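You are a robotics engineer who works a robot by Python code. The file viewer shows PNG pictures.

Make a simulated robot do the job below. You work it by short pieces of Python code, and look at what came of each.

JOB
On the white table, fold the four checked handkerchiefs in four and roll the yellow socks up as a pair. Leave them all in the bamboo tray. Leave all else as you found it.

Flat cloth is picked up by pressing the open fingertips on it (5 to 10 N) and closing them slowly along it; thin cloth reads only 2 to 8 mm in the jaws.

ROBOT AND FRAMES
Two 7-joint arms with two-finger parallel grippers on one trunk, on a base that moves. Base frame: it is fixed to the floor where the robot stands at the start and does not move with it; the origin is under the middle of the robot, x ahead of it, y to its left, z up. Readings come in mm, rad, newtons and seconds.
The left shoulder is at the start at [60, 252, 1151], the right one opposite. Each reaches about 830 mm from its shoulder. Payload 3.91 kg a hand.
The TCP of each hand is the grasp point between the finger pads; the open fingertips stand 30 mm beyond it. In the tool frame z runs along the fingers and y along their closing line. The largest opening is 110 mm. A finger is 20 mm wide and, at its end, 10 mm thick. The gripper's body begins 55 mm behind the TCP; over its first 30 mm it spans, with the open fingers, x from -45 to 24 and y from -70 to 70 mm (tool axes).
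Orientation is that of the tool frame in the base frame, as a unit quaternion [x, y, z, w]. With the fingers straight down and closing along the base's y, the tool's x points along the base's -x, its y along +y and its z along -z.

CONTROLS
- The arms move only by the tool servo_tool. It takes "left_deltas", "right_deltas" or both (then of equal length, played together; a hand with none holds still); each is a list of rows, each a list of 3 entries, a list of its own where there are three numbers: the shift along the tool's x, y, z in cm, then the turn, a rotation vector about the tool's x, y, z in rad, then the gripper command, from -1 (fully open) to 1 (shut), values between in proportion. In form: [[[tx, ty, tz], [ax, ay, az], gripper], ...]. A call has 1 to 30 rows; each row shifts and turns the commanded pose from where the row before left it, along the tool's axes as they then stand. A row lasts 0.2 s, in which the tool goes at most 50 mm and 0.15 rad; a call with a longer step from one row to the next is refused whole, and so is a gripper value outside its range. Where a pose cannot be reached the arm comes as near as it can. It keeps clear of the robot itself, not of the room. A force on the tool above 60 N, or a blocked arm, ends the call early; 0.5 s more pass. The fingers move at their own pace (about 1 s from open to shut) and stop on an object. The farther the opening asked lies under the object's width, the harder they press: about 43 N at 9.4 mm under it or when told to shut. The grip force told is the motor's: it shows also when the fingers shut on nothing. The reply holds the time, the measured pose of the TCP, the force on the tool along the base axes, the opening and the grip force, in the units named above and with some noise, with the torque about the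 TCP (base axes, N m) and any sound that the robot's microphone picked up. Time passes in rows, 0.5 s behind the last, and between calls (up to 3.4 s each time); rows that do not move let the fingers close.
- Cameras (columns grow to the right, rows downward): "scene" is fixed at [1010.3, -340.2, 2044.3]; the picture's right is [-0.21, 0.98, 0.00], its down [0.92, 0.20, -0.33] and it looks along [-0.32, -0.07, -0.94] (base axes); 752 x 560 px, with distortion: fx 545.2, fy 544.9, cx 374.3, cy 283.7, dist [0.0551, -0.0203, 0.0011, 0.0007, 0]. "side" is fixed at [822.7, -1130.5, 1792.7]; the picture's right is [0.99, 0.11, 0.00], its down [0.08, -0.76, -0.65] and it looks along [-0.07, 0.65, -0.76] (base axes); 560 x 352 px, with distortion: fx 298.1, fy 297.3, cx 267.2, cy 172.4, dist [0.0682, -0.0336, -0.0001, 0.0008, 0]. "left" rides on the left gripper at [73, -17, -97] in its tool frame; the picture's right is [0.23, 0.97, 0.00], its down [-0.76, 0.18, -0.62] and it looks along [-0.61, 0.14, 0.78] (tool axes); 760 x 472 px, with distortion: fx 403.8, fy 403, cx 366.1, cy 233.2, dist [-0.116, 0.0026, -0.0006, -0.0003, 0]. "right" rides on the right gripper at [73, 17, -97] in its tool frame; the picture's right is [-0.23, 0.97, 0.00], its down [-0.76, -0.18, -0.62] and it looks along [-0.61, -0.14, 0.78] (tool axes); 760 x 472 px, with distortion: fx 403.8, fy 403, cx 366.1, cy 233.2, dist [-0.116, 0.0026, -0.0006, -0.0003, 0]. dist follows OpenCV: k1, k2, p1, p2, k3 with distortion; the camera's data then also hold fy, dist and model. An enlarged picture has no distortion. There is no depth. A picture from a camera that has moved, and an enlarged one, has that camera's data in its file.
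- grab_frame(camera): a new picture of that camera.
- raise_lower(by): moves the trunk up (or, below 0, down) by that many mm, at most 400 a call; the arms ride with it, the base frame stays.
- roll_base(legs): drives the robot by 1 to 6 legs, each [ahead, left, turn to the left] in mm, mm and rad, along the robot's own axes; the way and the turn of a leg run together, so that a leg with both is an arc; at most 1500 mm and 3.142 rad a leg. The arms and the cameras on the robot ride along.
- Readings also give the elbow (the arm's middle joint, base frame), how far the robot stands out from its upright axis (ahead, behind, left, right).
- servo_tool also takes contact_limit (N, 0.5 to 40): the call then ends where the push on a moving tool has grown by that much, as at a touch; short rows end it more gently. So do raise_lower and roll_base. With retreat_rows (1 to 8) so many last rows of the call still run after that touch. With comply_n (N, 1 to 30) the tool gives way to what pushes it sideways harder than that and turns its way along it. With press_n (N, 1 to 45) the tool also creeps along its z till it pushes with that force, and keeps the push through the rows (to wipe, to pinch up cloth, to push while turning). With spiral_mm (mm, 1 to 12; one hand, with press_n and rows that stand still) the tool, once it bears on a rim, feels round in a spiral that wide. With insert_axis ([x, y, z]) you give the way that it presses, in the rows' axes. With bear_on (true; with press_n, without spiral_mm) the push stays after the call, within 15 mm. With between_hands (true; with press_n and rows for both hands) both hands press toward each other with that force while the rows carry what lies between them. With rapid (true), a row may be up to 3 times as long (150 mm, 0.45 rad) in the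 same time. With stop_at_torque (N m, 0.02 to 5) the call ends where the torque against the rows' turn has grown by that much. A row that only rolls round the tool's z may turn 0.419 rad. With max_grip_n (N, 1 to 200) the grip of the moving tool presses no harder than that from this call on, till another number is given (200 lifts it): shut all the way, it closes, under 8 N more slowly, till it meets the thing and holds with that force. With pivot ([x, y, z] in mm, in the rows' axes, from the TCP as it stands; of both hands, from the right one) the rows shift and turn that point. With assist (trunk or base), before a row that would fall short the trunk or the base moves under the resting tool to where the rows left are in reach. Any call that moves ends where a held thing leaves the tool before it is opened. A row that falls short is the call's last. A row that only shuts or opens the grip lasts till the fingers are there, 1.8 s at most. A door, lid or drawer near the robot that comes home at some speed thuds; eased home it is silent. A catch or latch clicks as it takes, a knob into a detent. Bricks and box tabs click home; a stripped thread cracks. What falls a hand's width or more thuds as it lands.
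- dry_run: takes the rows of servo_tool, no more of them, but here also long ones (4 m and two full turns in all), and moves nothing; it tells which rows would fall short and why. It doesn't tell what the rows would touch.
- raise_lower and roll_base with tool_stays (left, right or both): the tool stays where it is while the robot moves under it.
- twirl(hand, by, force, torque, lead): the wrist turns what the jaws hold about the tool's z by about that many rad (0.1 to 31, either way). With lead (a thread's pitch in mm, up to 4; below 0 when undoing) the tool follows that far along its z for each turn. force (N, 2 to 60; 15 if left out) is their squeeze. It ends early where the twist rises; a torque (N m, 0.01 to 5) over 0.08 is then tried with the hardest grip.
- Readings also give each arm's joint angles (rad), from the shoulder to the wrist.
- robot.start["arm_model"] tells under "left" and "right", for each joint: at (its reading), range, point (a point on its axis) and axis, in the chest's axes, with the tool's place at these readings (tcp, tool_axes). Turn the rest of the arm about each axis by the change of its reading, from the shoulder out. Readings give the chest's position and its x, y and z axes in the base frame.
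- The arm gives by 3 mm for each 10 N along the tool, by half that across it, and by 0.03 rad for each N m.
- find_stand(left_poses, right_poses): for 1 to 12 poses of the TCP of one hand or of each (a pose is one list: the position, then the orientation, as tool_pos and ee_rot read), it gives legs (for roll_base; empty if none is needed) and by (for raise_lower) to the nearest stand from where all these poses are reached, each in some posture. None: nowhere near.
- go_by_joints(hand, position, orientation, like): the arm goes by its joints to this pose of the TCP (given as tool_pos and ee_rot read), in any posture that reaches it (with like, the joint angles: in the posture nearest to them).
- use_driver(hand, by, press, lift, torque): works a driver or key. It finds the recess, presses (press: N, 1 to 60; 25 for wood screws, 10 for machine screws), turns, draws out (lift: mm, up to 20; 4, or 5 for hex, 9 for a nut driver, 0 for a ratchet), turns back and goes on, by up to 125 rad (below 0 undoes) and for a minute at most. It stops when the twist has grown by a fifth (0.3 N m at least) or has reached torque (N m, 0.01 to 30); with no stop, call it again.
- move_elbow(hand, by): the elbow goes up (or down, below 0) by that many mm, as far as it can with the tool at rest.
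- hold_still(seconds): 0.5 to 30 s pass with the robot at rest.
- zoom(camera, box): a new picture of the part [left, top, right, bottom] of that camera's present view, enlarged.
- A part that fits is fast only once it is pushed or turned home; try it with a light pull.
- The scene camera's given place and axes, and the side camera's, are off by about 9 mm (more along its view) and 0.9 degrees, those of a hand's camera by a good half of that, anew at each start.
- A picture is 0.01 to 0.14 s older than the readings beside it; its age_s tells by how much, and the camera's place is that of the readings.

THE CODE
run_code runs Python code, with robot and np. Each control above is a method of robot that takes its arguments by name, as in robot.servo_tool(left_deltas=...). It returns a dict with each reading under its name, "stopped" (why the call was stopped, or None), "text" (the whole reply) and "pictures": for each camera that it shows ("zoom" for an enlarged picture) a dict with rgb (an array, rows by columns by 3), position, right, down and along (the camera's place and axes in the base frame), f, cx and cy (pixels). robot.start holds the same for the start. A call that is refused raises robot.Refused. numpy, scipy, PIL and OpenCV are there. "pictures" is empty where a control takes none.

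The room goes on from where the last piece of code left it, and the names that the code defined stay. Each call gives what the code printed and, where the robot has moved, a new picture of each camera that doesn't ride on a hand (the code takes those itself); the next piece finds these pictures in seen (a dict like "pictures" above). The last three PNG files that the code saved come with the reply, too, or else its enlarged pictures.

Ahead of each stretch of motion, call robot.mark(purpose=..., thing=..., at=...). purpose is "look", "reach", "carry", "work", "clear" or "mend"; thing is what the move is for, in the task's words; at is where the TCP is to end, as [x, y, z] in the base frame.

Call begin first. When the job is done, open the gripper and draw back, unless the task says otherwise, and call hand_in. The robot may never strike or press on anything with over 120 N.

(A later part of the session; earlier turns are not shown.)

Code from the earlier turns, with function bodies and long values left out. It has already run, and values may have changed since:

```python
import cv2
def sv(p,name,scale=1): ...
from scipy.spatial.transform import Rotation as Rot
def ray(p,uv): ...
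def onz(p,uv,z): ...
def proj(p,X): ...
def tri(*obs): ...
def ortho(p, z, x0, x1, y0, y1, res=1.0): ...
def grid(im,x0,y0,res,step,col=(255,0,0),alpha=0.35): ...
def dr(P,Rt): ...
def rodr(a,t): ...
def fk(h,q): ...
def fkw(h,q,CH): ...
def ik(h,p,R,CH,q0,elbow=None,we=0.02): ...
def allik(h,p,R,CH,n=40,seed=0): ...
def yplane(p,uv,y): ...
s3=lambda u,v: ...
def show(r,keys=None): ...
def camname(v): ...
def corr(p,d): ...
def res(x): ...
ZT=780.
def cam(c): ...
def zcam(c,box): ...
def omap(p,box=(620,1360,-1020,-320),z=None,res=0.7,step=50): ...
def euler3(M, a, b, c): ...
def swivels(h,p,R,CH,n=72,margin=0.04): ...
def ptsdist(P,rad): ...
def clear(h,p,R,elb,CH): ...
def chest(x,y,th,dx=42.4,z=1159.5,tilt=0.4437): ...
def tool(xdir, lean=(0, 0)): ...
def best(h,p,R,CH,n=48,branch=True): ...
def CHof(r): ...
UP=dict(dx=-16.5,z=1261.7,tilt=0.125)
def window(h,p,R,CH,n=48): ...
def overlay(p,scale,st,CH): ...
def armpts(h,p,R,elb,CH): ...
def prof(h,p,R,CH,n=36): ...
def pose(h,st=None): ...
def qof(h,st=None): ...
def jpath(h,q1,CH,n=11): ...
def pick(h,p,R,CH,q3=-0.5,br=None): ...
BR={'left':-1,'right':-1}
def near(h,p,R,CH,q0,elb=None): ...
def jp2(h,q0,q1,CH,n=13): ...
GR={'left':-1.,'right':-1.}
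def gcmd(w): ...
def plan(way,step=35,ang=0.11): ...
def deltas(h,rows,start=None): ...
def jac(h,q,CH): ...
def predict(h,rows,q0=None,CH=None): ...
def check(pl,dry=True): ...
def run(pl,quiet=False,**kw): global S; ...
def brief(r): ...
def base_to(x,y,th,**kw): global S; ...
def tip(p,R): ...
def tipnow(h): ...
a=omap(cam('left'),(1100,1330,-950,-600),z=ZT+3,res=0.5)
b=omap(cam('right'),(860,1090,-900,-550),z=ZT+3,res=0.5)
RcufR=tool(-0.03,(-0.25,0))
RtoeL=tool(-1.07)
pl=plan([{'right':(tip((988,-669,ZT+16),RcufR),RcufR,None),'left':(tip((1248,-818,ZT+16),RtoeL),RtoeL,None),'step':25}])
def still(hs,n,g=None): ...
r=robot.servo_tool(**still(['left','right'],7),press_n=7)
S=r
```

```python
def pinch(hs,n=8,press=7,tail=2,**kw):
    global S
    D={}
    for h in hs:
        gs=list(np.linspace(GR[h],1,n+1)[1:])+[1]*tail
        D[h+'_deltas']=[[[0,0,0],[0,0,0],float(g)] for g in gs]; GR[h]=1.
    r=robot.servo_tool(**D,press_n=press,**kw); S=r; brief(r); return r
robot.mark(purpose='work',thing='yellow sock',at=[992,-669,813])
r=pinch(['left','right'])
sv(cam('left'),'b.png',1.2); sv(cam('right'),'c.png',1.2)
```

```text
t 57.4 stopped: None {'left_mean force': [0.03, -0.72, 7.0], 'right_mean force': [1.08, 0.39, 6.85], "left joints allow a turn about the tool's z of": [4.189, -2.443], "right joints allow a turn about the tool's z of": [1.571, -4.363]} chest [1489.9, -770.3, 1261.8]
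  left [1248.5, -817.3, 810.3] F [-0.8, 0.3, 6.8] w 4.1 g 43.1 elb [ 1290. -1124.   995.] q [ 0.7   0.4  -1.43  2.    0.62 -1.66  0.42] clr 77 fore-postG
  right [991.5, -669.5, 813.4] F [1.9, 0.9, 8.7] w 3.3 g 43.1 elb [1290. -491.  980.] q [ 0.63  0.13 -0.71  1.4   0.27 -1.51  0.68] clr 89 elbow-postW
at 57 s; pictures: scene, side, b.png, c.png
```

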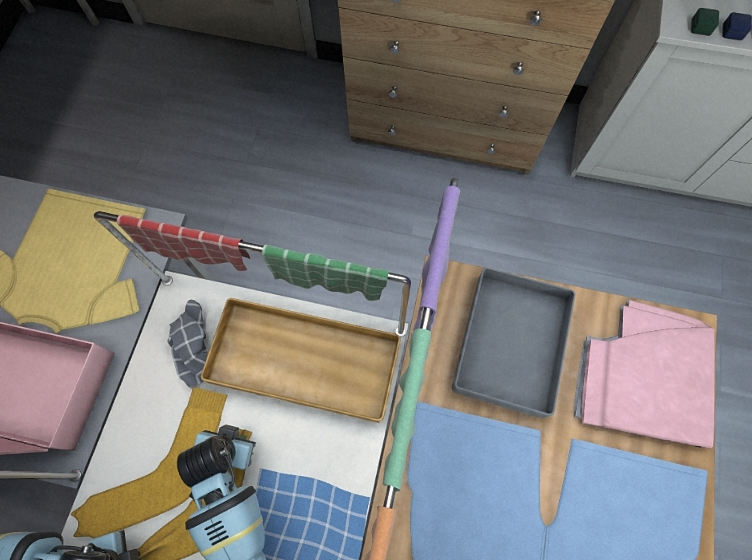

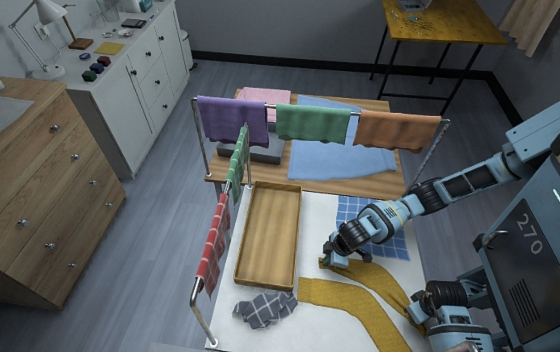

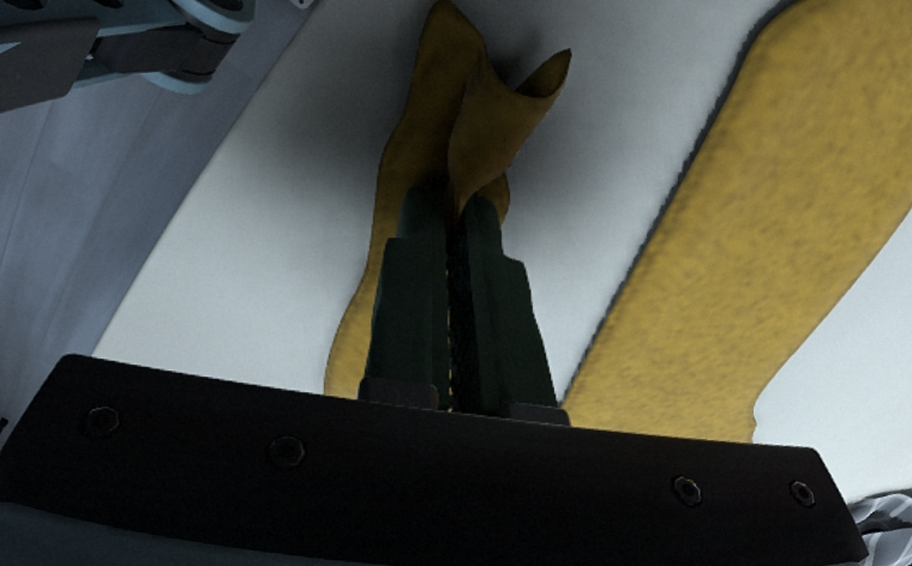

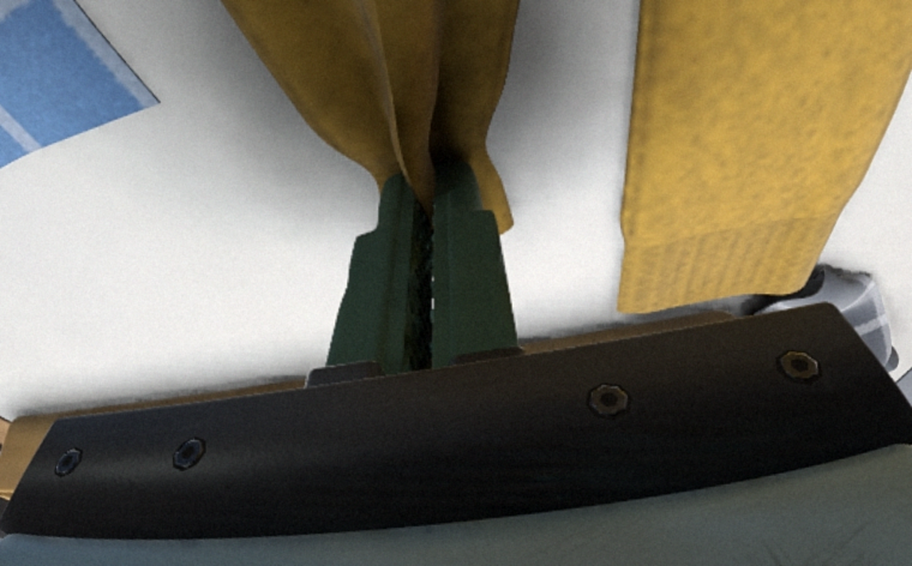

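```python
pL,_=pose('left'); pR,_=pose('right'); dL=np.array([-68.5,-97.5,0]); dR=np.array([-68,-99,0.]); U=np.array([0,0,1.])
way=[{'left':(pL+dL*f+U*z,None,None),'right':(pR+dR*f+U*z,None,None),'step':18} for f,z in [(0.0,20),(0.15,45),(0.45,58),(0.8,45),(0.97,22),(1,9)]]
pl=plan(way); check(pl)
robot.mark(purpose='carry',thing='yellow sock onto its mate',at=list(pR+dR+9*U))
r=run(pl)
sv(cam('left'),'b.png',1.2); sv(zcam('side',[280,210,460,352]),'c.png',2); sv(omap(cam('scene'),(850,1320,-1000,-600),z=ZT+5),'a.png')
```

```text
left 13 rows; min clear 31 fore-postG @12; max err 0; end q [ 0.75  0.66 -1.3   2.    0.78 -1.55  0.19] elb [ 1294. -1201.  1037.]
right 13 rows; min clear 87 elbow-postW @1; max err 0; end q [ 0.92 -0.19 -0.74  0.78  0.24 -1.32  0.68] elb [1225. -598. 1050.]
dry: every row is in reach
t 60.6 stopped: None {"left joints allow a turn about the tool's z of": [3.84, -3.665], "right joints allow a turn about the tool's z of": [0.873, -4.014]} chest [1489.5, -769.9, 1262.1]
  left [1179.3, -915.6, 817.3] F [-0.2, 0.3, 0.0] w 4.1 g 42.9 elb [ 1295. -1200.  1035.] q [ 0.74  0.66 -1.29  2.    0.77 -1.55  0.18] clr 30 fore-postG
  right [923.0, -767.2, 819.1] F [0.3, -0.3, 0.4] w 3.3 g 42.8 elb [1225. -600. 1050.] q [ 0.92 -0.2  -0.72  0.76  0.23 -1.31  0.67] clr 164 upper-railW
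at 61 s; pictures: scene, side, b.png, c.png, a.png
```

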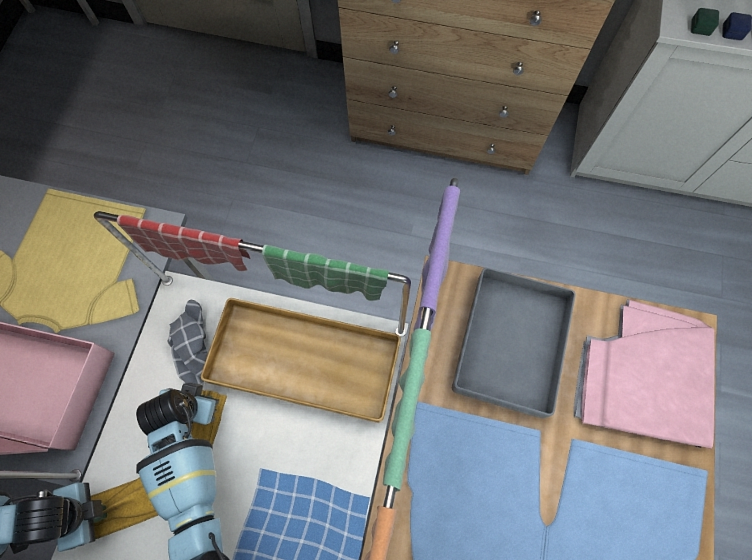

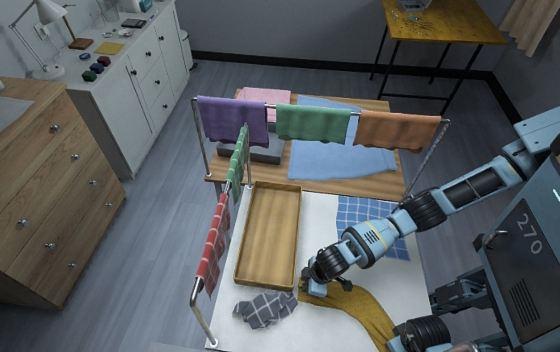

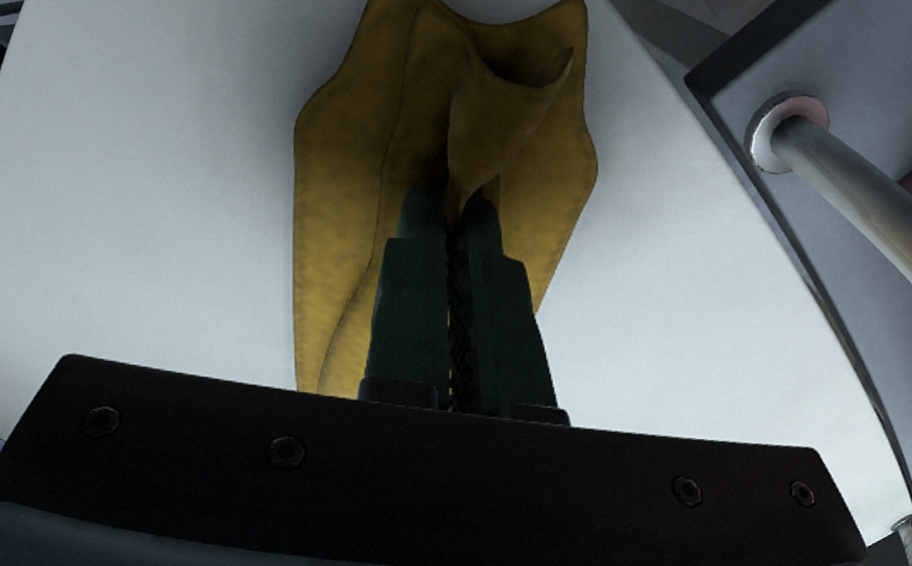

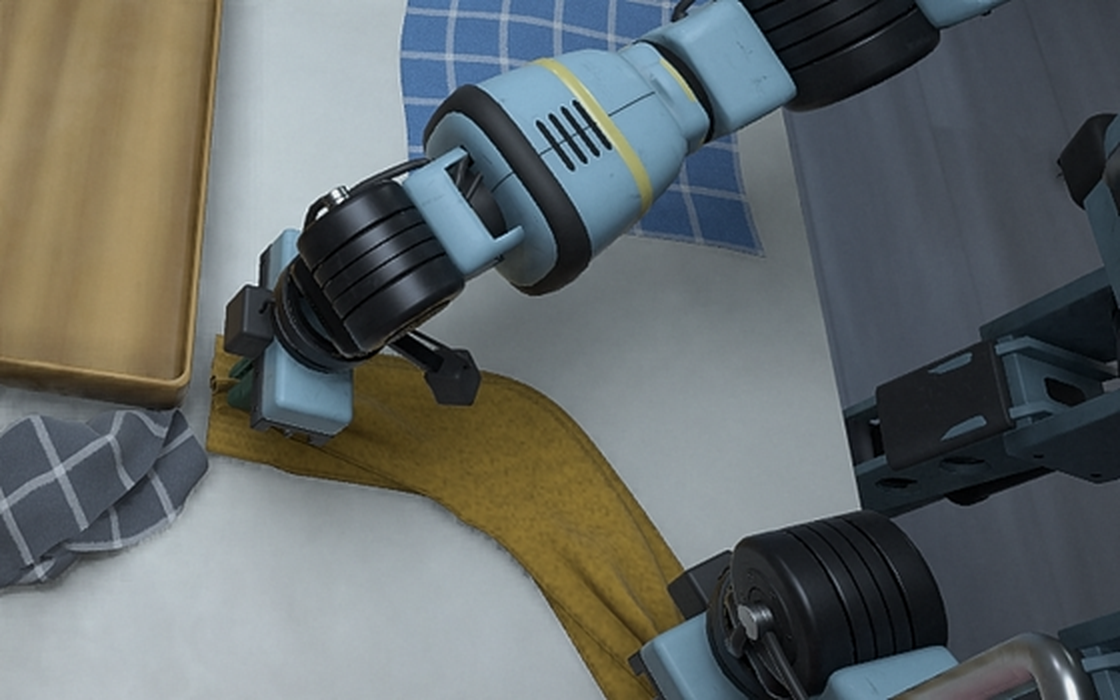

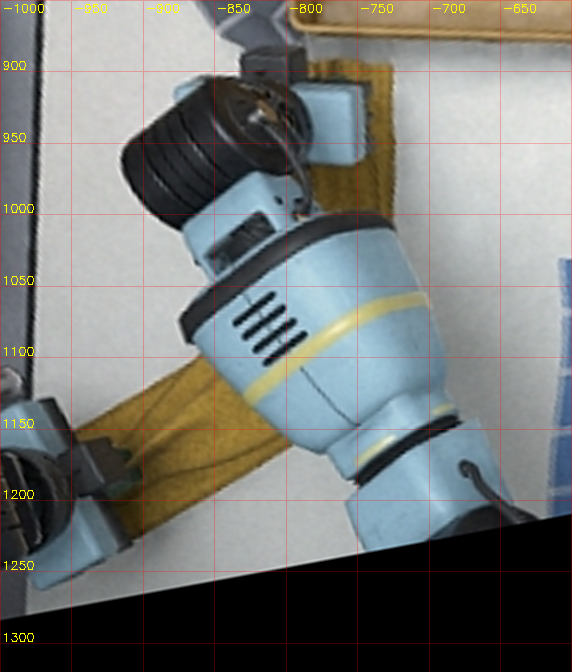

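```python
pL,_=pose('left'); pR,_=pose('right')
pl=plan([{'left':(pL-2*U,None,gcmd(52)),'right':(pR-2*U,None,gcmd(52)),'n':4},{'left':(pL+30*U,None,None),'right':(pR+[6,0,30],None,None),'n':2},{'left':((1200,-830,900),None,gcmd(40)),'right':((1010,-660,900),None,gcmd(40))}]); check(pl)
robot.mark(purpose='clear',thing='yellow socks',at=[1010,-660,900])
r=run(pl)
sv(omap(cam('left'),(850,1320,-1000,-600),z=ZT+5),'b.png'); sv(zcam('side',[280,210,460,352]),'c.png',2); sv(omap(cam('scene'),(850,1320,-1000,-600),z=ZT+5),'a.png')
def prof(h,p,R,CH,n=48):
    p=np.array(p,float)
    so=sorted([(qq[2],clear(h,p,R,ee,CH)[0],qq[1]) for qq,ee in swivels(h,p,R,CH,n,margin=0.05) if qq[5]*BR[h]>0 and -1.6<qq[2]<0.4 and qq[1]<1.57],reverse=True)
    return ' '.join('%.1f:%d'%(a,b) for a,b,c in so)
for st in [(1471,-768,np.pi),(1500,-800,np.pi-.2),(1490,-820,np.pi-.35),(1530,-780,np.pi-.2)]:
    CH=chest(*st,**UP); print(st)
    for h,p,R in [('right',(1168,-420,810),tool(np.pi/2-.03,(0,0.15))),('right',(1168,-480,940),tool(np.pi/2-.03,(-0.3,0.15))),('left',(1157,-585,810),tool(-np.pi/2-.03,(0,0.1))),('left',(1157,-645,940),tool(-np.pi/2-.03,(-0.3,0.1))),('right',(1090,-570,812),tool(0,(-0.25,0)))]:
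        print('   ',h,p,prof(h,p,R,CH))
```

```text
left 11 rows; min clear 27 fore-postG @8; max err 0; end q [ 0.84  0.42 -1.27  2.1   0.84 -1.84  0.41] elb [ 1251. -1128.  1028.]
right 11 rows; min clear 76 elbow-postW @10; max err 0; end q [ 0.65  0.17 -0.65  1.68  0.3  -1.79  0.69] elb [1286. -478.  985.]
dry: every row is in reach
t 69.5 stopped: None {"left joints allow a turn about the tool's z of": [3.84, -2.793], "right joints allow a turn about the tool's z of": [1.571, -4.363]} chest [1489.2, -770.7, 1261.7]
  left [1200.5, -829.8, 899.7] F [-0.1, -0.1, -0.2] w 40.0 g 0.1 elb [ 1245. -1131.  1035.] q [ 0.88  0.42 -1.31  2.11  0.86 -1.81  0.43] clr 31 fore-postG
  right [1010.8, -660.4, 898.7] F [0.0, -0.3, 0.0] w 40.3 g 0.1 elb [1285. -476.  985.] q [ 0.65  0.18 -0.66  1.68  0.31 -1.79  0.7 ] clr 75 elbow-postW
(1471, -768, 3.141592653589793)
    right (1168, -420, 810) 0.4:65 0.3:65 0.2:62 0.1:48 0.1:34 -0.0:20 -0.1:3 -0.2:-12 -0.3:-28 -0.4:-43 -0.5:-57 -0.7:-66 -0.8:-61 -1.0:-77 -1.3:-76 -1.6:-67
    right (1168, -480, 940) 0.2:44 -0.4:-11 -0.5:-27 -0.6:-42 -0.8:-53 -1.0:-59 -1.3:-59 -1.6:-52
    left (1157, -585, 810) -1.1:142 -1.2:126 -1.3:112 -1.4:99 -1.5:88
    left (1157, -645, 940) -0.9:192 -1.0:163 -1.1:135 -1.1:108 -1.2:82 -1.3:59 -1.4:37 -1.5:18 -1.5:3
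    right (1090, -570, 812) 0.1:164 -0.0:162 -0.1:145 -0.2:127 -0.3:110 -0.3:88 -0.4:63 -0.5:36 -0.6:10 -0.8:-14 -0.9:-36 -1.0:-52 -1.2:-46 -1.4:-59 -1.6:-48
(1500, -800, 2.941592653589793)
    right (1168, -420, 810) 0.3:65 0.2:65 0.1:65 0.0:65 -0.1:53 -0.2:41 -0.2:30 -0.3:18 -0.5:5 -0.6:-7 -0.7:-20 -0.9:-31 -1.0:-41 -1.2:-49 -1.4:-53 -1.6:-58
    right (1168, -480, 940) 0.1:44 0.0:44 -0.3:44 -0.4:39 -0.5:23 -0.6:9 -0.8:-3 -0.9:-15 -1.1:-25 -1.3:-33 -1.6:-40
    left (1157, -585, 810) -0.9:146 -1.0:130 -1.1:116 -1.2:102 -1.3:90 -1.4:80 -1.5:73
    left (1157, -645, 940) -0.8:185 -0.9:157 -0.9:129 -1.0:102 -1.1:76 -1.2:52 -1.3:30 -1.3:11 -1.4:-4 -1.5:-15
    right (1090, -570, 812) -0.0:179 -0.1:169 -0.2:155 -0.3:139 -0.4:124 -0.5:109 -0.6:92 -0.7:74 -0.8:54 -1.0:33 -1.1:14 -1.2:-3 -1.4:-20 -1.5:-36
(1490, -820, 2.791592653589793)
    right (1168, -420, 810) 0.3:65 0.2:65 0.1:65 -0.0:65 -0.1:65 -0.2:56 -0.3:45 -0.4:34 -0.5:24 -0.6:15 -0.8:3 -0.9:-7 -1.1:-16 -1.2:-25 -1.4:-32 -1.6:-36
    right (1168, -480, 940) 0.1:44 -0.0:44 -0.1:44 -0.2:44 -0.2:44 -0.3:44 -0.4:44 -0.5:44 -0.6:44 -0.7:32 -0.9:20 -1.0:9 -1.2:0 -1.3:-8 -1.5:-16
    left (1157, -585, 810) -0.7:143 -0.8:125 -0.9:107 -1.0:91 -1.1:76 -1.2:63 -1.3:53 -1.4:46 -1.5:42
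    left (1157, -645, 940) -0.7:178 -0.8:148 -1.1:37 -1.2:14 -1.3:-4 -1.3:-18 -1.4:-24 -1.5:-23
    right (1090, -570, 812) -0.0:180 -0.1:180 -0.2:170 -0.3:159 -0.4:144 -0.5:130 -0.6:116 -0.7:103 -0.9:87 -1.0:73 -1.1:55 -1.2:38 -1.4:22 -1.5:8
(1530, -780, 2.941592653589793)
    right (1168, -420, 810) 0.4:65 0.3:65 0.2:65 0.1:65 0.0:61 -0.1:49 -0.2:38 -0.3:27 -0.4:16 -0.5:3 -0.6:-9 -0.8:-21 -0.9:-32 -1.1:-41 -1.2:-49 -1.4:-53 -1.6:-58
    right (1168, -480, 940) 0.1:44 -0.0:44 -0.1:44 -0.4:44 -0.5:37 -0.6:22 -0.7:7 -0.8:-4 -1.0:-16 -1.2:-26 -1.3:-34 -1.5:-40
    left (1157, -585, 810) -0.8:177 -0.9:160 -1.0:145 -1.1:130 -1.2:117 -1.3:105 -1.4:96 -1.5:88
    left (1157, -645, 940) -0.7:212 -0.7:196 -0.8:168 -0.9:140 -1.0:114 -1.1:89 -1.1:65 -1.2:44 -1.3:26 -1.4:10 -1.5:-1
    right (1090, -570, 812) -0.0:173 -0.1:163 -0.2:151 -0.3:136 -0.4:122 -0.5:108 -0.6:93 -0.7:77 -0.8:58 -1.0:39 -1.1:21 -1.2:5 -1.4:-10 -1.5:-24
at 69 s; pictures: scene, side, b.png, c.png, a.png
```

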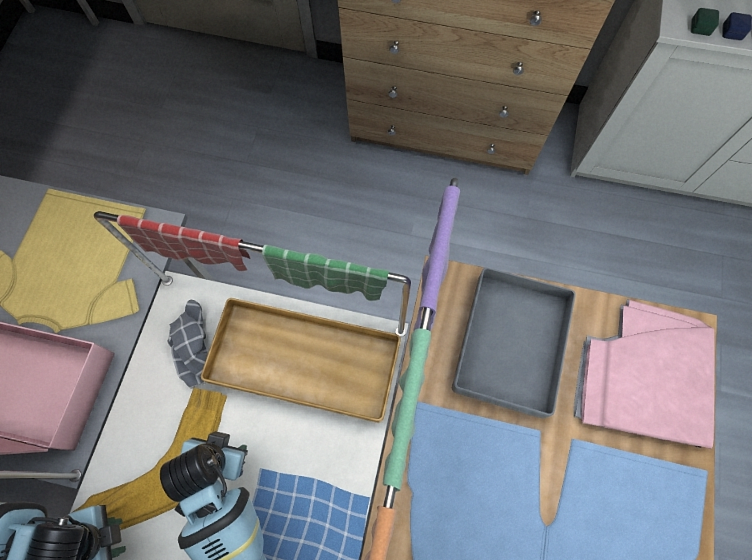

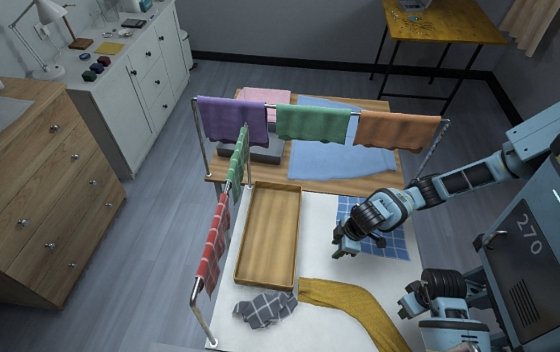

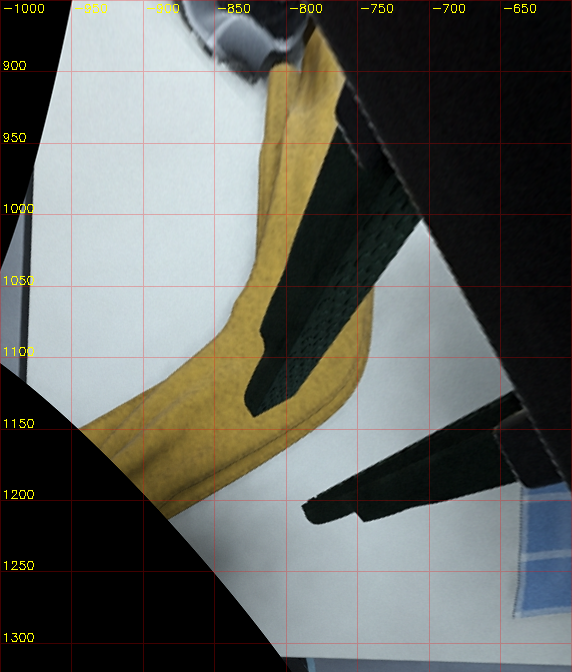

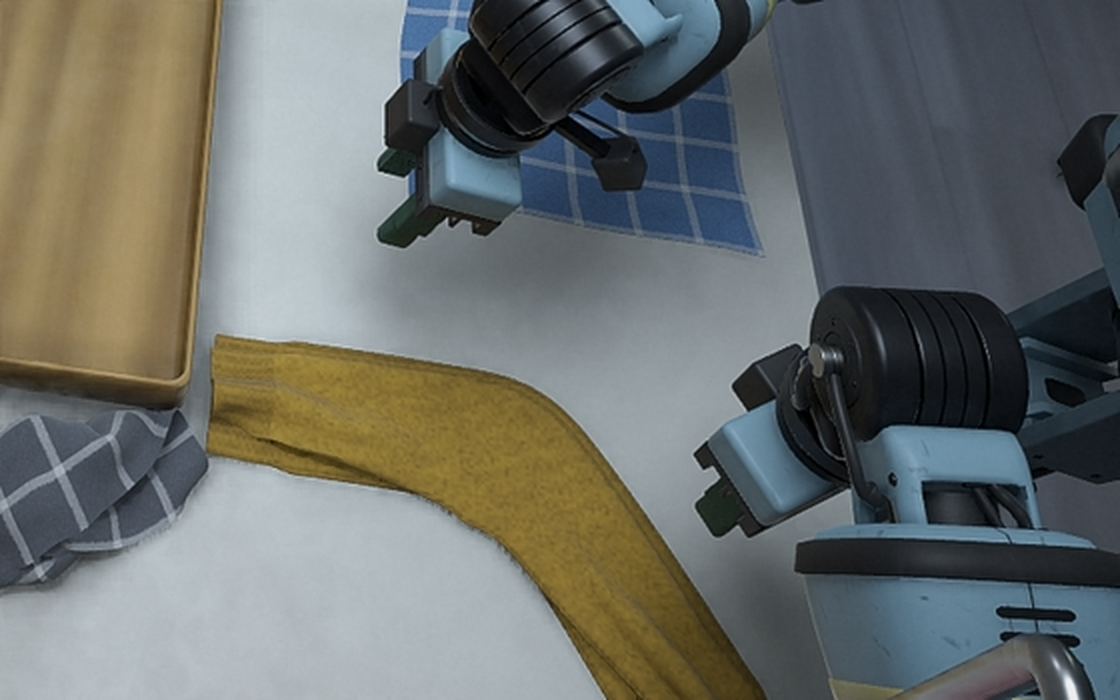

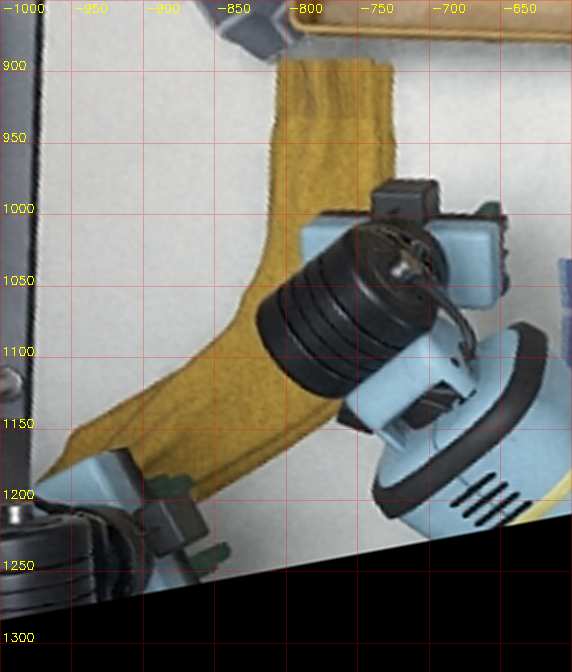

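```python
def bT(b): return np.array([b[0],b[1],0.]),Rot.from_euler('z',b[2]).as_matrix()
def rebase(p,R,bfrom,bto):
    t0,R0=bT(bfrom);t1,R1=bT(bto); M=R1@R0.T
    return M@(np.array(p,float)-t0)+t1,M@R
def inter(a,b):
    (P1,r1),(P2,r2)=a,b; P1,r1,P2,r2=P1[7:],r1[7:],P2[7:],r2[7:]
    return (np.linalg.norm(P1[:,None]-P2[None],axis=-1)-r1[:,None]-r2[None]).min()
def check(pl,dry=True,Q=None,CH=None):
    CH=CH or CHof(S); Q=Q or {h:qof(h) for h in ['left','right']}; Qn=dict(Q); n=len(next(iter(pl.values()))); A={}
    for h in ['left','right']:
        if h in pl:
            rows=pl[h]; o=predict(h,rows,Q[h],CH); i=int(np.argmin([k[2][0] for k in o])); Qn[h]=o[-1][0]
            print(h,len(rows),'rows; min clear %.0f %s @%d; max err %.0f; end q'%(*o[i][2],i,max(k[3] for k in o)),o[-1][0],'elb',o[-1][1].round())
            A[h]=[armpts(h,rw[0],rw[1],k[1],CH) for rw,k in zip(rows,o)]
        else:
            p,R,P=fkw(h,Q[h],CH); A[h]=[armpts(h,p,R,P[3],CH)]*n
    d=[inter(a,b) for a,b in zip(A['left'],A['right'])]; print('  arms apart %.0f @%d'%(min(d),np.argmin(d)))
    if dry and n<=30: print('dry:',robot.dry_run(**{h+'_deltas':deltas(h,rows) for h,rows in pl.items()})['text'])
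    return Qn
def check_base(b1,Q=None,b0=None,CH=None):
    b0=np.array(S['robot x, y, heading'] if b0 is None else b0,float); b1=np.array(b1,float); CH=CH or CHof(S); Q=Q or {h:qof(h) for h in ['left','right']}
    b1[2]=b0[2]+(b1[2]-b0[2]+np.pi)%(2*np.pi)-np.pi
    for h in Q:
        cs=[]
        for t in np.linspace(0,1,11):
            C2=rebase(*CH,b0,b0+(b1-b0)*t); p,R,P=fkw(h,Q[h],C2); cs.append(clear(h,p,R,P[3],C2))
        print('base move',h,'min %.0f %s'%min(cs),'end %.0f'%cs[-1][0],p.round())
    return rebase(*CH,b0,b1)
def plan_from(Q,CH,G,way,**kw):
    global S
    S0=S; G0=dict(GR); S=dict(S)
    for h in Q:
        p,R,P=fkw(h,Q[h],CH); S[h+'_tool_pos']=p; S[h+'_ee_rot']=Rot.from_matrix(R).as_quat()
    GR.update(G or {})
    try: return plan(way,**kw)
    finally: S=S0; GR.update(G0)
ST=(1495,-815,np.pi-.33); b0=S['robot x, y, heading']
RbR=tool(np.pi/2-.05,(0,0.15)); RbL=tool(-np.pi/2-.05,(0,0.1))
tR=tip((1165,-415,ZT),RbR); tL=tip((1155,-580,ZT),RbL)
aR=rebase(tR+[0,-15,60],RbR,ST,b0); aL=rebase(tL+[0,-15,60],RbL,ST,b0)
pl=plan([{'left':(*aL,None),'right':(*aR,None),'ang':0.14}]); Q=check(pl)
CH2=check_base(ST,Q)
pl2=plan_from(Q,CH2,None,[{'left':(tL,RbL,None),'right':(tR,RbR,None)}]); Q2=check(pl2,False,Q,CH2)
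```

```text
left 14 rows; min clear 15 fore-postG @6; max err 0; end q [ 1.04 -0.05 -1.34  1.3   0.87 -1.52 -0.03] elb [1200. -974. 1064.]
right 14 rows; min clear -77 elbow-towel @13; max err 0; end q [ 0.85  0.66 -1.    1.68  0.81 -1.68 -1.05] elb [1276. -333. 1062.]
  arms apart 62 @13
dry: every row is in reach
base move left min 12 elbow-postG end 25 [1155. -598.  870.]
base move right min -77 elbow-towel end -17 [1165. -434.  870.]
left 2 rows; min clear 39 elbow-postG @0; max err 0; end q [ 0.99 -0.14 -1.38  1.07  0.83 -1.36 -0.12] elb [1197. -903. 1052.]
right 2 rows; min clear -17 fore-postW @0; max err 0; end q [ 0.8   0.63 -1.03  1.53  0.75 -1.53 -1.11] elb [1454. -351. 1048.]
  arms apart 62 @0
at 69 s; pictures: scene, side
```

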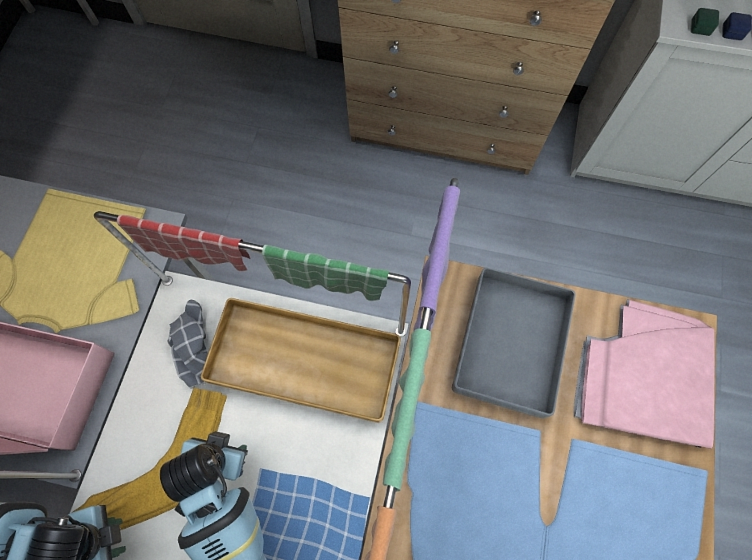

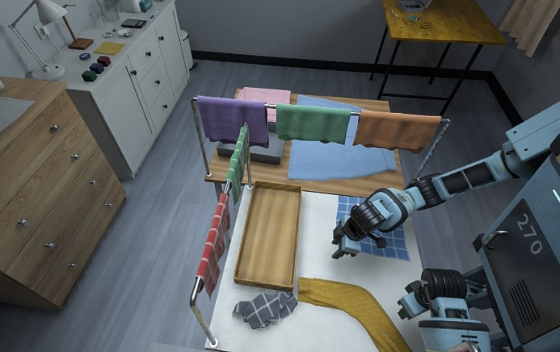

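```python
def pick(h,p,R,CH,q3=-0.5,margin=0.1,q2min=-0.25):
    so=[(qq,ee) for qq,ee in swivels(h,np.array(p,float),R,CH,180,margin=margin) if qq[5]*BR[h]>0 and q2min<qq[1]<1.57]
    return min(so,key=lambda s:abs(s[0][2]-q3)) if so else None
def jcheck(h,q1,Q,CH):
    o='left' if h=='right' else 'right'; p,R,P=fkw(o,Q[o],CH); B=armpts(o,p,R,P[3],CH); cs=[];ds=[];zs=[]
    for t in np.linspace(0,1,13):
        p,R,P=fkw(h,Q[h]+(q1-Q[h])*t,CH); cs.append(clear(h,p,R,P[3],CH)); ds.append(inter(armpts(h,p,R,P[3],CH),B)); zs.append(p[2])
    print('joints',h,q1,'elb',P[3].round(),'min %.0f %s'%min(cs),'apart %.0f'%min(ds),'zmin %.0f'%min(zs)); Q=dict(Q); Q[h]=q1; return Q
CH=CHof(S); Q={h:qof(h) for h in ['left','right']}
qR,e=pick('right',*aR,CH,-0.25); Q=jcheck('right',qR,Q,CH)
qL,e=pick('left',*aL,CH,-0.8); Q=jcheck('left',qL,Q,CH)
CH2=check_base(ST,Q)
def two(c,half,xd,lean,g=None,sp=(0.1,0.15),**kw):
    """both hands, tips at c -/+ half; cameras outward"""
    c=np.array(c,float); half=np.array([half[0],half[1],0.]); u=half[:2]/np.linalg.norm(half[:2]); a=np.arctan2(u[1],u[0])+xd
    RL=tool(a+np.pi,np.array(lean)+u*sp[0]); RR=tool(a,np.array(lean)+u*sp[1])
    return dict(left=(tip(c-half,RL),RL,g),right=(tip(c+half,RR),RR,g),**kw)
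HB=(5,82.5)
foldway=[two((1160,-497.5,ZT+40),HB,0,(0,0),step=20),two((1145,-520,ZT+90),HB,0,(-0.1,0),step=25),two((1090,-565,ZT+130),HB,0,(-0.25,0),sp=(0.03,0.05),step=25),two((1020,-585,ZT+130),HB,0,(-0.35,0),sp=(0,0),step=25)]
layway=[two((x,-585,ZT+z),HB,0,(-l,0),sp=(0,0),step=18) for x,z,l in [(1030,105,.4),(1065,66,.45),(1105,34,.5),(1140,17,.55),(1170,12,.55)]]
pl2=plan_from(Q,CH2,None,[two((1160,-497.5,ZT),HB,0,(0,0))]+foldway+layway); Q2=check(pl2,False,Q,CH2)
```

```text
joints right [ 0.58  0.41 -0.52  1.68  0.43 -1.9  -1.35] elb [1313. -398.  991.] min -6 elbow-postW apart 125 zmin 870
joints left [ 0.68 -0.25 -0.8   1.3   0.28 -1.76 -0.4 ] elb [1283. -918. 1001.] min 24 fore-postG apart 62 zmin 870
base move left min 111 elbow-postG end 114 [1155. -598.  870.]
base move right min -6 elbow-postW end 22 [1165. -435.  870.]
left 27 rows; min clear 33 elbow-postG @13; max err 0; end q [ 0.5  -0.03 -1.2   1.57 -0.25 -1.7  -0.16] elb [1299. -975.  954.]
right 27 rows; min clear 17 fore-towel @3; max err 0; end q [ 0.11  0.46 -0.45  1.97  0.27 -1.16 -1.26] elb [1598. -443.  955.]
  arms apart 62 @0
at 69 s; pictures: none, as the robot has not moved
```

```python
ST=(1485,-840,np.pi-.38)
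w=two((1160,-497.5,ZT),HB,0,(0,0)); w0=two((1150,-555,ZT+45),HB,0,(-0.1,0))
aR=rebase(*w0['right'][:2],ST,b0); aL=rebase(*w0['left'][:2],ST,b0)
CH=CHof(S); Q={h:qof(h) for h in ['left','right']}
qR,e=pick('right',*aR,CH,-0.4); Q=jcheck('right',qR,Q,CH)
qL,e=pick('left',*aL,CH,-0.7); Q=jcheck('left',qL,Q,CH)
CH2=check_base(ST,Q)
pl2=plan_from(Q,CH2,None,[two((1160,-497.5,ZT+15),HB,0,(0,0)),w]); Q2=check(pl2,False,Q,CH2)
pl2=plan_from(Q2,CH2,None,foldway+layway); Q2=check(pl2,False,Q2,CH2)
```

```text
joints right [ 0.47  0.22 -0.39  1.7   0.19 -1.84 -1.51] elb [1336. -455.  961.] min 54 elbow-postW apart 125 zmin 855
joints left [ 0.51 -0.25 -0.69  1.45  0.02 -1.77 -0.51] elb [1327. -921.  973.] min 29 fore-postG apart 62 zmin 855
base move left min 122 elbow-postG end 122 [1148. -640.  855.]
base move right min 54 elbow-postW end 78 [1158. -477.  855.]
left 3 rows; min clear 118 elbow-postG @1; max err 0; end q [ 0.68 -0.34 -0.77  1.01  0.21 -1.54 -0.42] elb [1268. -888. 1010.]
right 3 rows; min clear 47 fore-postW @1; max err 0; end q [ 0.51  0.27 -0.36  1.47  0.23 -1.75 -1.6 ] elb [1469. -479.  971.]
  arms apart 62 @0
left 25 rows; min clear 27 elbow-postG @11; max err 0; end q [ 0.48 -0.09 -1.16  1.51 -0.29 -1.71 -0.15] elb [1293. -975.  955.]
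right 25 rows; min clear 22 hand-towel @4; max err 0; end q [ 0.06  0.27 -0.24  1.94  0.29 -1.21 -1.58] elb [1601. -529.  936.]
  arms apart 62 @3
at 69 s; pictures: none, as the robot has not moved
```

```python
def goj(h,p,R,q):
    global S
    r=robot.go_by_joints(hand=h,position=[float(k) for k in p],orientation=list(Rot.from_matrix(R).as_quat()),like=[float(k) for k in q]); S=r; return r
robot.mark(purpose='reach',thing='blue checked handkerchief',at=[1165,-420,812])
qL,e=pick('left',*aL,CHof(S),-0.82)
goj('right',*aR,qR); goj('left',*aL,qL); brief(S)
check_base(ST)
base_to(*ST)
pl=plan([two((1160,-497.5,ZT+12),HB,0,(0,0),step=25)]); check(pl)
```

```text
Traceback (most recent call last):
  File "code40", line 6, in <module>
    goj('right',*aR,qR); goj('left',*aL,qL); brief(S)
                         ~~~^^^^^^^^^^^^^^^
  File "code40", line 3, in goj
    r=robot.go_by_joints(hand=h,position=[float(k) for k in p],orientation=list(Rot.from_matrix(R).as_quat()),like=[float(k) for k in q]); S=r; return r
Refused: it found no way there; nothing moved
at 73 s; pictures: scene, side
```

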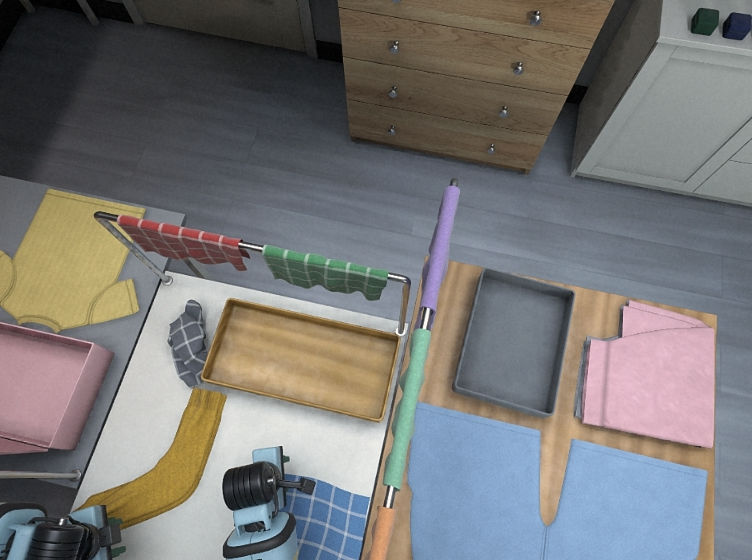

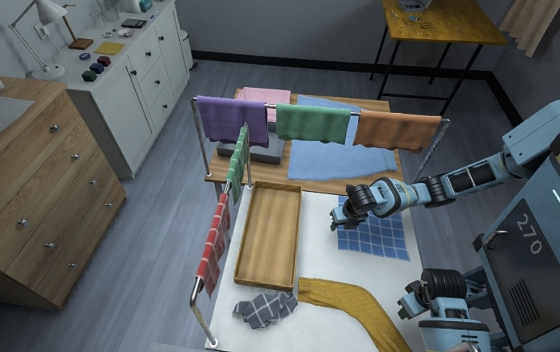

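```python
brief(S)
Q={h:qof(h) for h in ['left','right']}
for q3 in [-1.0,-1.15]:
    qL,e=pick('left',*aL,CHof(S),q3); Qt=jcheck('left',qL,Q,CHof(S)); check_base(ST,Qt)
pl=plan([{'left':((1190,-760,865),None,None)},{'left':(*aL,None)}]); Qt=check(pl); CH2=check_base(ST,Qt)
pl2=plan_from(Qt,CH2,None,[two((1160,-497.5,ZT),HB,0,(0,0))]+foldway+layway); Q2=check(pl2,False,Qt,CH2)
```

```text
t 72.9 stopped: None {} chest [1489.2, -770.2, 1261.7]
  left [1200.3, -829.6, 899.7] F [0.1, 0.1, 0.1] w 40.0 g 0.0 elb [ 1245. -1131.  1034.] q [ 0.88  0.43 -1.31  2.11  0.86 -1.81  0.43] clr 31 fore-postG
  right [1034.1, -548.6, 854.3] F [0.0, -0.2, 0.1] w 40.3 g 0.1 elb [1333. -448.  963.] q [ 0.48  0.24 -0.41  1.7   0.22 -1.84 -1.48] clr 46 elbow-postW
joints left [ 0.73 -0.06 -1.01  1.45  0.41 -1.7  -0.2 ] elb [1267. -976.  996.] min 24 fore-postG apart 63 zmin 855
base move left min 40 elbow-postG end 40 [1148. -640.  855.]
base move right min 46 elbow-postW end 79 [1158. -478.  854.]
joints left [ 0.83 -0.   -1.14  1.45  0.54 -1.64 -0.1 ] elb [1243. -991. 1013.] min 21 fore-postG apart 63 zmin 855
base move left min 13 elbow-postG end 13 [1148. -640.  855.]
base move right min 46 elbow-postW end 79 [1158. -478.  854.]
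left 7 rows; min clear 18 elbow-postG @6; max err 0; end q [ 1.01  0.06 -1.38  1.45  0.77 -1.52  0.07] elb [ 1205. -1008.  1052.]
  arms apart 63 @6
dry: every row is in reach
base move left min -24 elbow-postG end -23 [1148. -641.  855.]
base move right min 46 elbow-postW end 79 [1158. -478.  854.]
left 28 rows; min clear -42 elbow-postG @17; max err 0; end q [ 0.96 -0.02 -1.7   1.51  0.31 -1.7   0.38] elb [1177. -951. 1033.]
right 28 rows; min clear 22 hand-towel @7; max err 0; end q [ 0.07  0.3  -0.26  1.94  0.3  -1.2  -1.54] elb [1602. -519.  938.]
  arms apart 62 @6
at 73 s; pictures: scene, side
```

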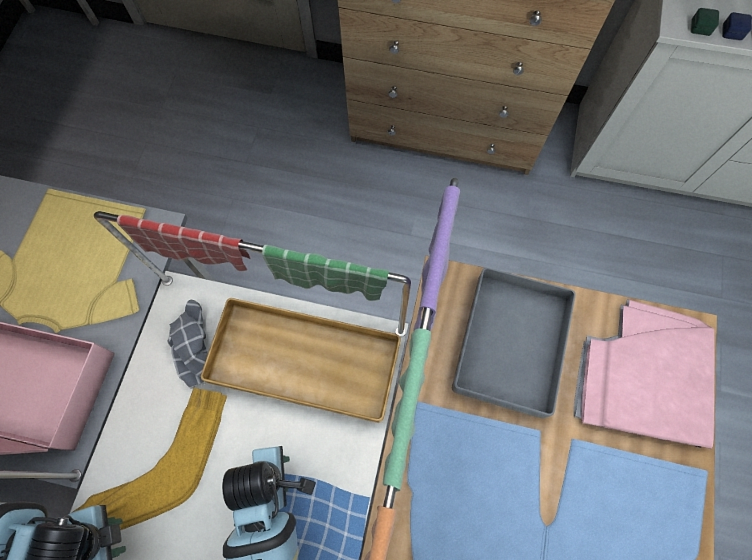

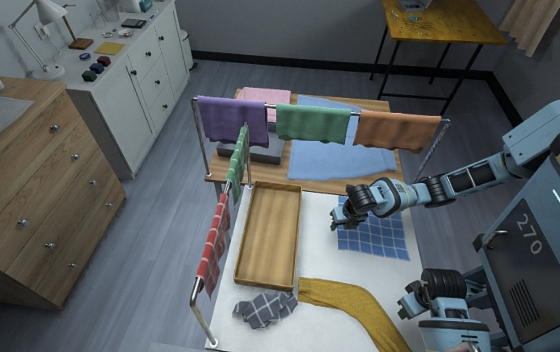

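```python
robot.mark(purpose='reach',thing='blue checked handkerchief',at=[1155,-585,812])
ok=False
for q3 in [-0.9,-1.0]:
    qL,e=pick('left',*aL,CHof(S),q3)
    try: goj('left',*aL,qL); ok=True; print('ok',q3); break
    except robot.Refused as ex: print('refused',q3)
if not ok:
    run(pl); r=robot.move_elbow(hand='left',by=-70); S=r
brief(S)
Qt={h:qof(h) for h in ['left','right']}
for ST in [(1485,-840,np.pi-.38),(1495,-825,np.pi-.34)]:
    CH2=check_base(ST,Qt)
    pl2=plan_from(Qt,CH2,None,[two((1160,-497.5,ZT),HB,0,(0,0))]+foldway+layway); Q2=check(pl2,False,Qt,CH2)
```

```text
ok -0.9
t 74.8 stopped: None {} chest [1489.7, -770.4, 1262.0]
  left [1084.4, -704.4, 854.9] F [-0.3, 0.0, 0.0] w 40.0 g 0.1 elb [1287. -960.  985.] q [ 0.65 -0.11 -0.9   1.45  0.29 -1.73 -0.3 ] clr 95 fore-postG
  right [1034.0, -548.6, 854.3] F [0.1, -0.2, 0.1] w 40.3 g 0.0 elb [1333. -448.  964.] q [ 0.48  0.24 -0.41  1.7   0.22 -1.83 -1.48] clr 46 elbow-postW
base move left min 65 elbow-postG end 65 [1147. -640.  855.]
base move right min 46 elbow-postW end 78 [1158. -477.  855.]
left 28 rows; min clear 5 elbow-postG @14; max err 0; end q [ 0.57 -0.06 -1.26  1.51 -0.18 -1.73 -0.05] elb [1267. -975.  965.]
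right 28 rows; min clear 22 hand-towel @7; max err 0; end q [ 0.06  0.3  -0.27  1.93  0.3  -1.2  -1.54] elb [1602. -519.  939.]
  arms apart 62 @6
base move left min 81 elbow-postG end 81 [1150. -639.  855.]
base move right min 46 elbow-postW end 76 [1153. -475.  855.]
left 28 rows; min clear 17 elbow-postG @14; max err 0; end q [ 0.57 -0.04 -1.26  1.53 -0.17 -1.71 -0.08] elb [1280. -976.  964.]
right 28 rows; min clear 22 hand-towel @7; max err 0; end q [ 0.05  0.3  -0.27  1.95  0.26 -1.21 -1.49] elb [1602. -503.  938.]
  arms apart 62 @6
at 75 s; pictures: scene, side
```

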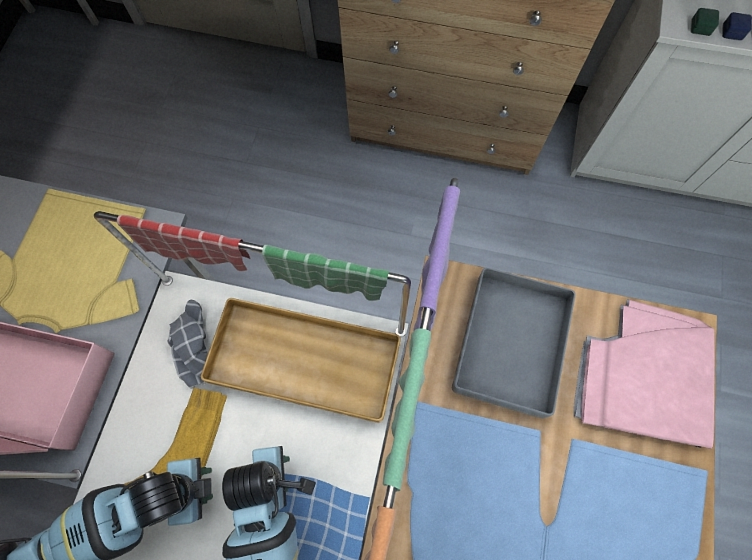

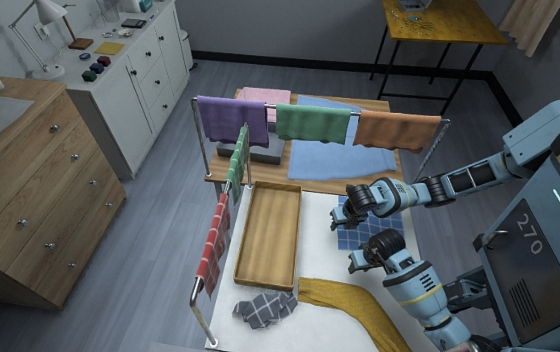

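```python
ST=(1505,-820,np.pi-.34)
robot.mark(purpose='reach',thing='blue checked handkerchief',at=[1165,-420,822])
base_to(*ST)
pl=plan([two((1160,-497.5,ZT+11),HB,0,(0,0),step=25)]); Q=check(pl)
if min(min(k[2][0] for k in predict(h,pl[h])) for h in pl)>12: run(pl)
def marks(im,box,res,pts,col=(0,255,0)):
    im=im.copy()
    for p in pts: cv2.drawMarker(im,(int(round((p[1]-box[2])/res)),int(round((p[0]-box[0])/res))),col,cv2.MARKER_CROSS,14,1)
    return im
def tips(h):
    p,R=pose(h); w=S[h+'_grip_width']; return [p+30*R[:,2]+s*(w/2)*R[:,1] for s in (-1,1)]
def views(box,cs=('left','right'),z=None,res=0.5,extra=(),step=50):
    return [marks(omap(cam(c),box,z=z,res=res,step=step),box,res,tips('left')+tips('right')+list(extra)) for c in cs]
sv(np.hstack(views((1000,1320,-660,-330))),'a.png')
```

```text
base [1508.3, -824.2, 2.798]
t 76.3 stopped: None {} chest [1521.6, -827.1, 1262.0]
  left [1160.0, -632.8, 854.5] F [0.0, -0.1, -0.2] w 40.0 g 0.0 elb [1268. -942.  985.] q [ 0.65 -0.11 -0.91  1.45  0.29 -1.73 -0.3 ] clr 92 elbow-postG
  right [1163.6, -469.2, 853.8] F [0.1, -0.3, 0.1] w 40.3 g 0.2 elb [1480. -472.  964.] q [ 0.48  0.24 -0.41  1.7   0.22 -1.83 -1.48] clr 72 fore-postW
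left 3 rows; min clear 98 elbow-postG @0; max err 0; end q [ 0.75 -0.26 -0.88  1.06  0.36 -1.56 -0.4 ] elb [1266. -889. 1015.]
right 3 rows; min clear 39 fore-postW @2; max err 0; end q [ 0.53  0.28 -0.38  1.49  0.24 -1.78 -1.53] elb [1470. -457.  974.]
  arms apart 62 @2
dry: every row is in reach
t 77.9 stopped: None {"left joints allow a turn about the tool's z of": [2.967, -0.349], "right joints allow a turn about the tool's z of": [2.269, -1.92]} chest [1522.7, -828.0, 1262.3]
  left [1155.8, -583.3, 821.8] F [-0.2, -0.2, 0.0] w 40.0 g 0.1 elb [1235. -900. 1031.] q [ 0.86 -0.19 -1.09  1.05  0.59 -1.49 -0.27] clr 86 elbow-postG
  right [1165.2, -419.2, 821.4] F [0.0, -0.3, 0.1] w 40.3 g 0.1 elb [1470. -457.  975.] q [ 0.53  0.28 -0.39  1.49  0.25 -1.78 -1.53] clr 39 fore-postW
at 78 s; pictures: scene, side, a.png
```

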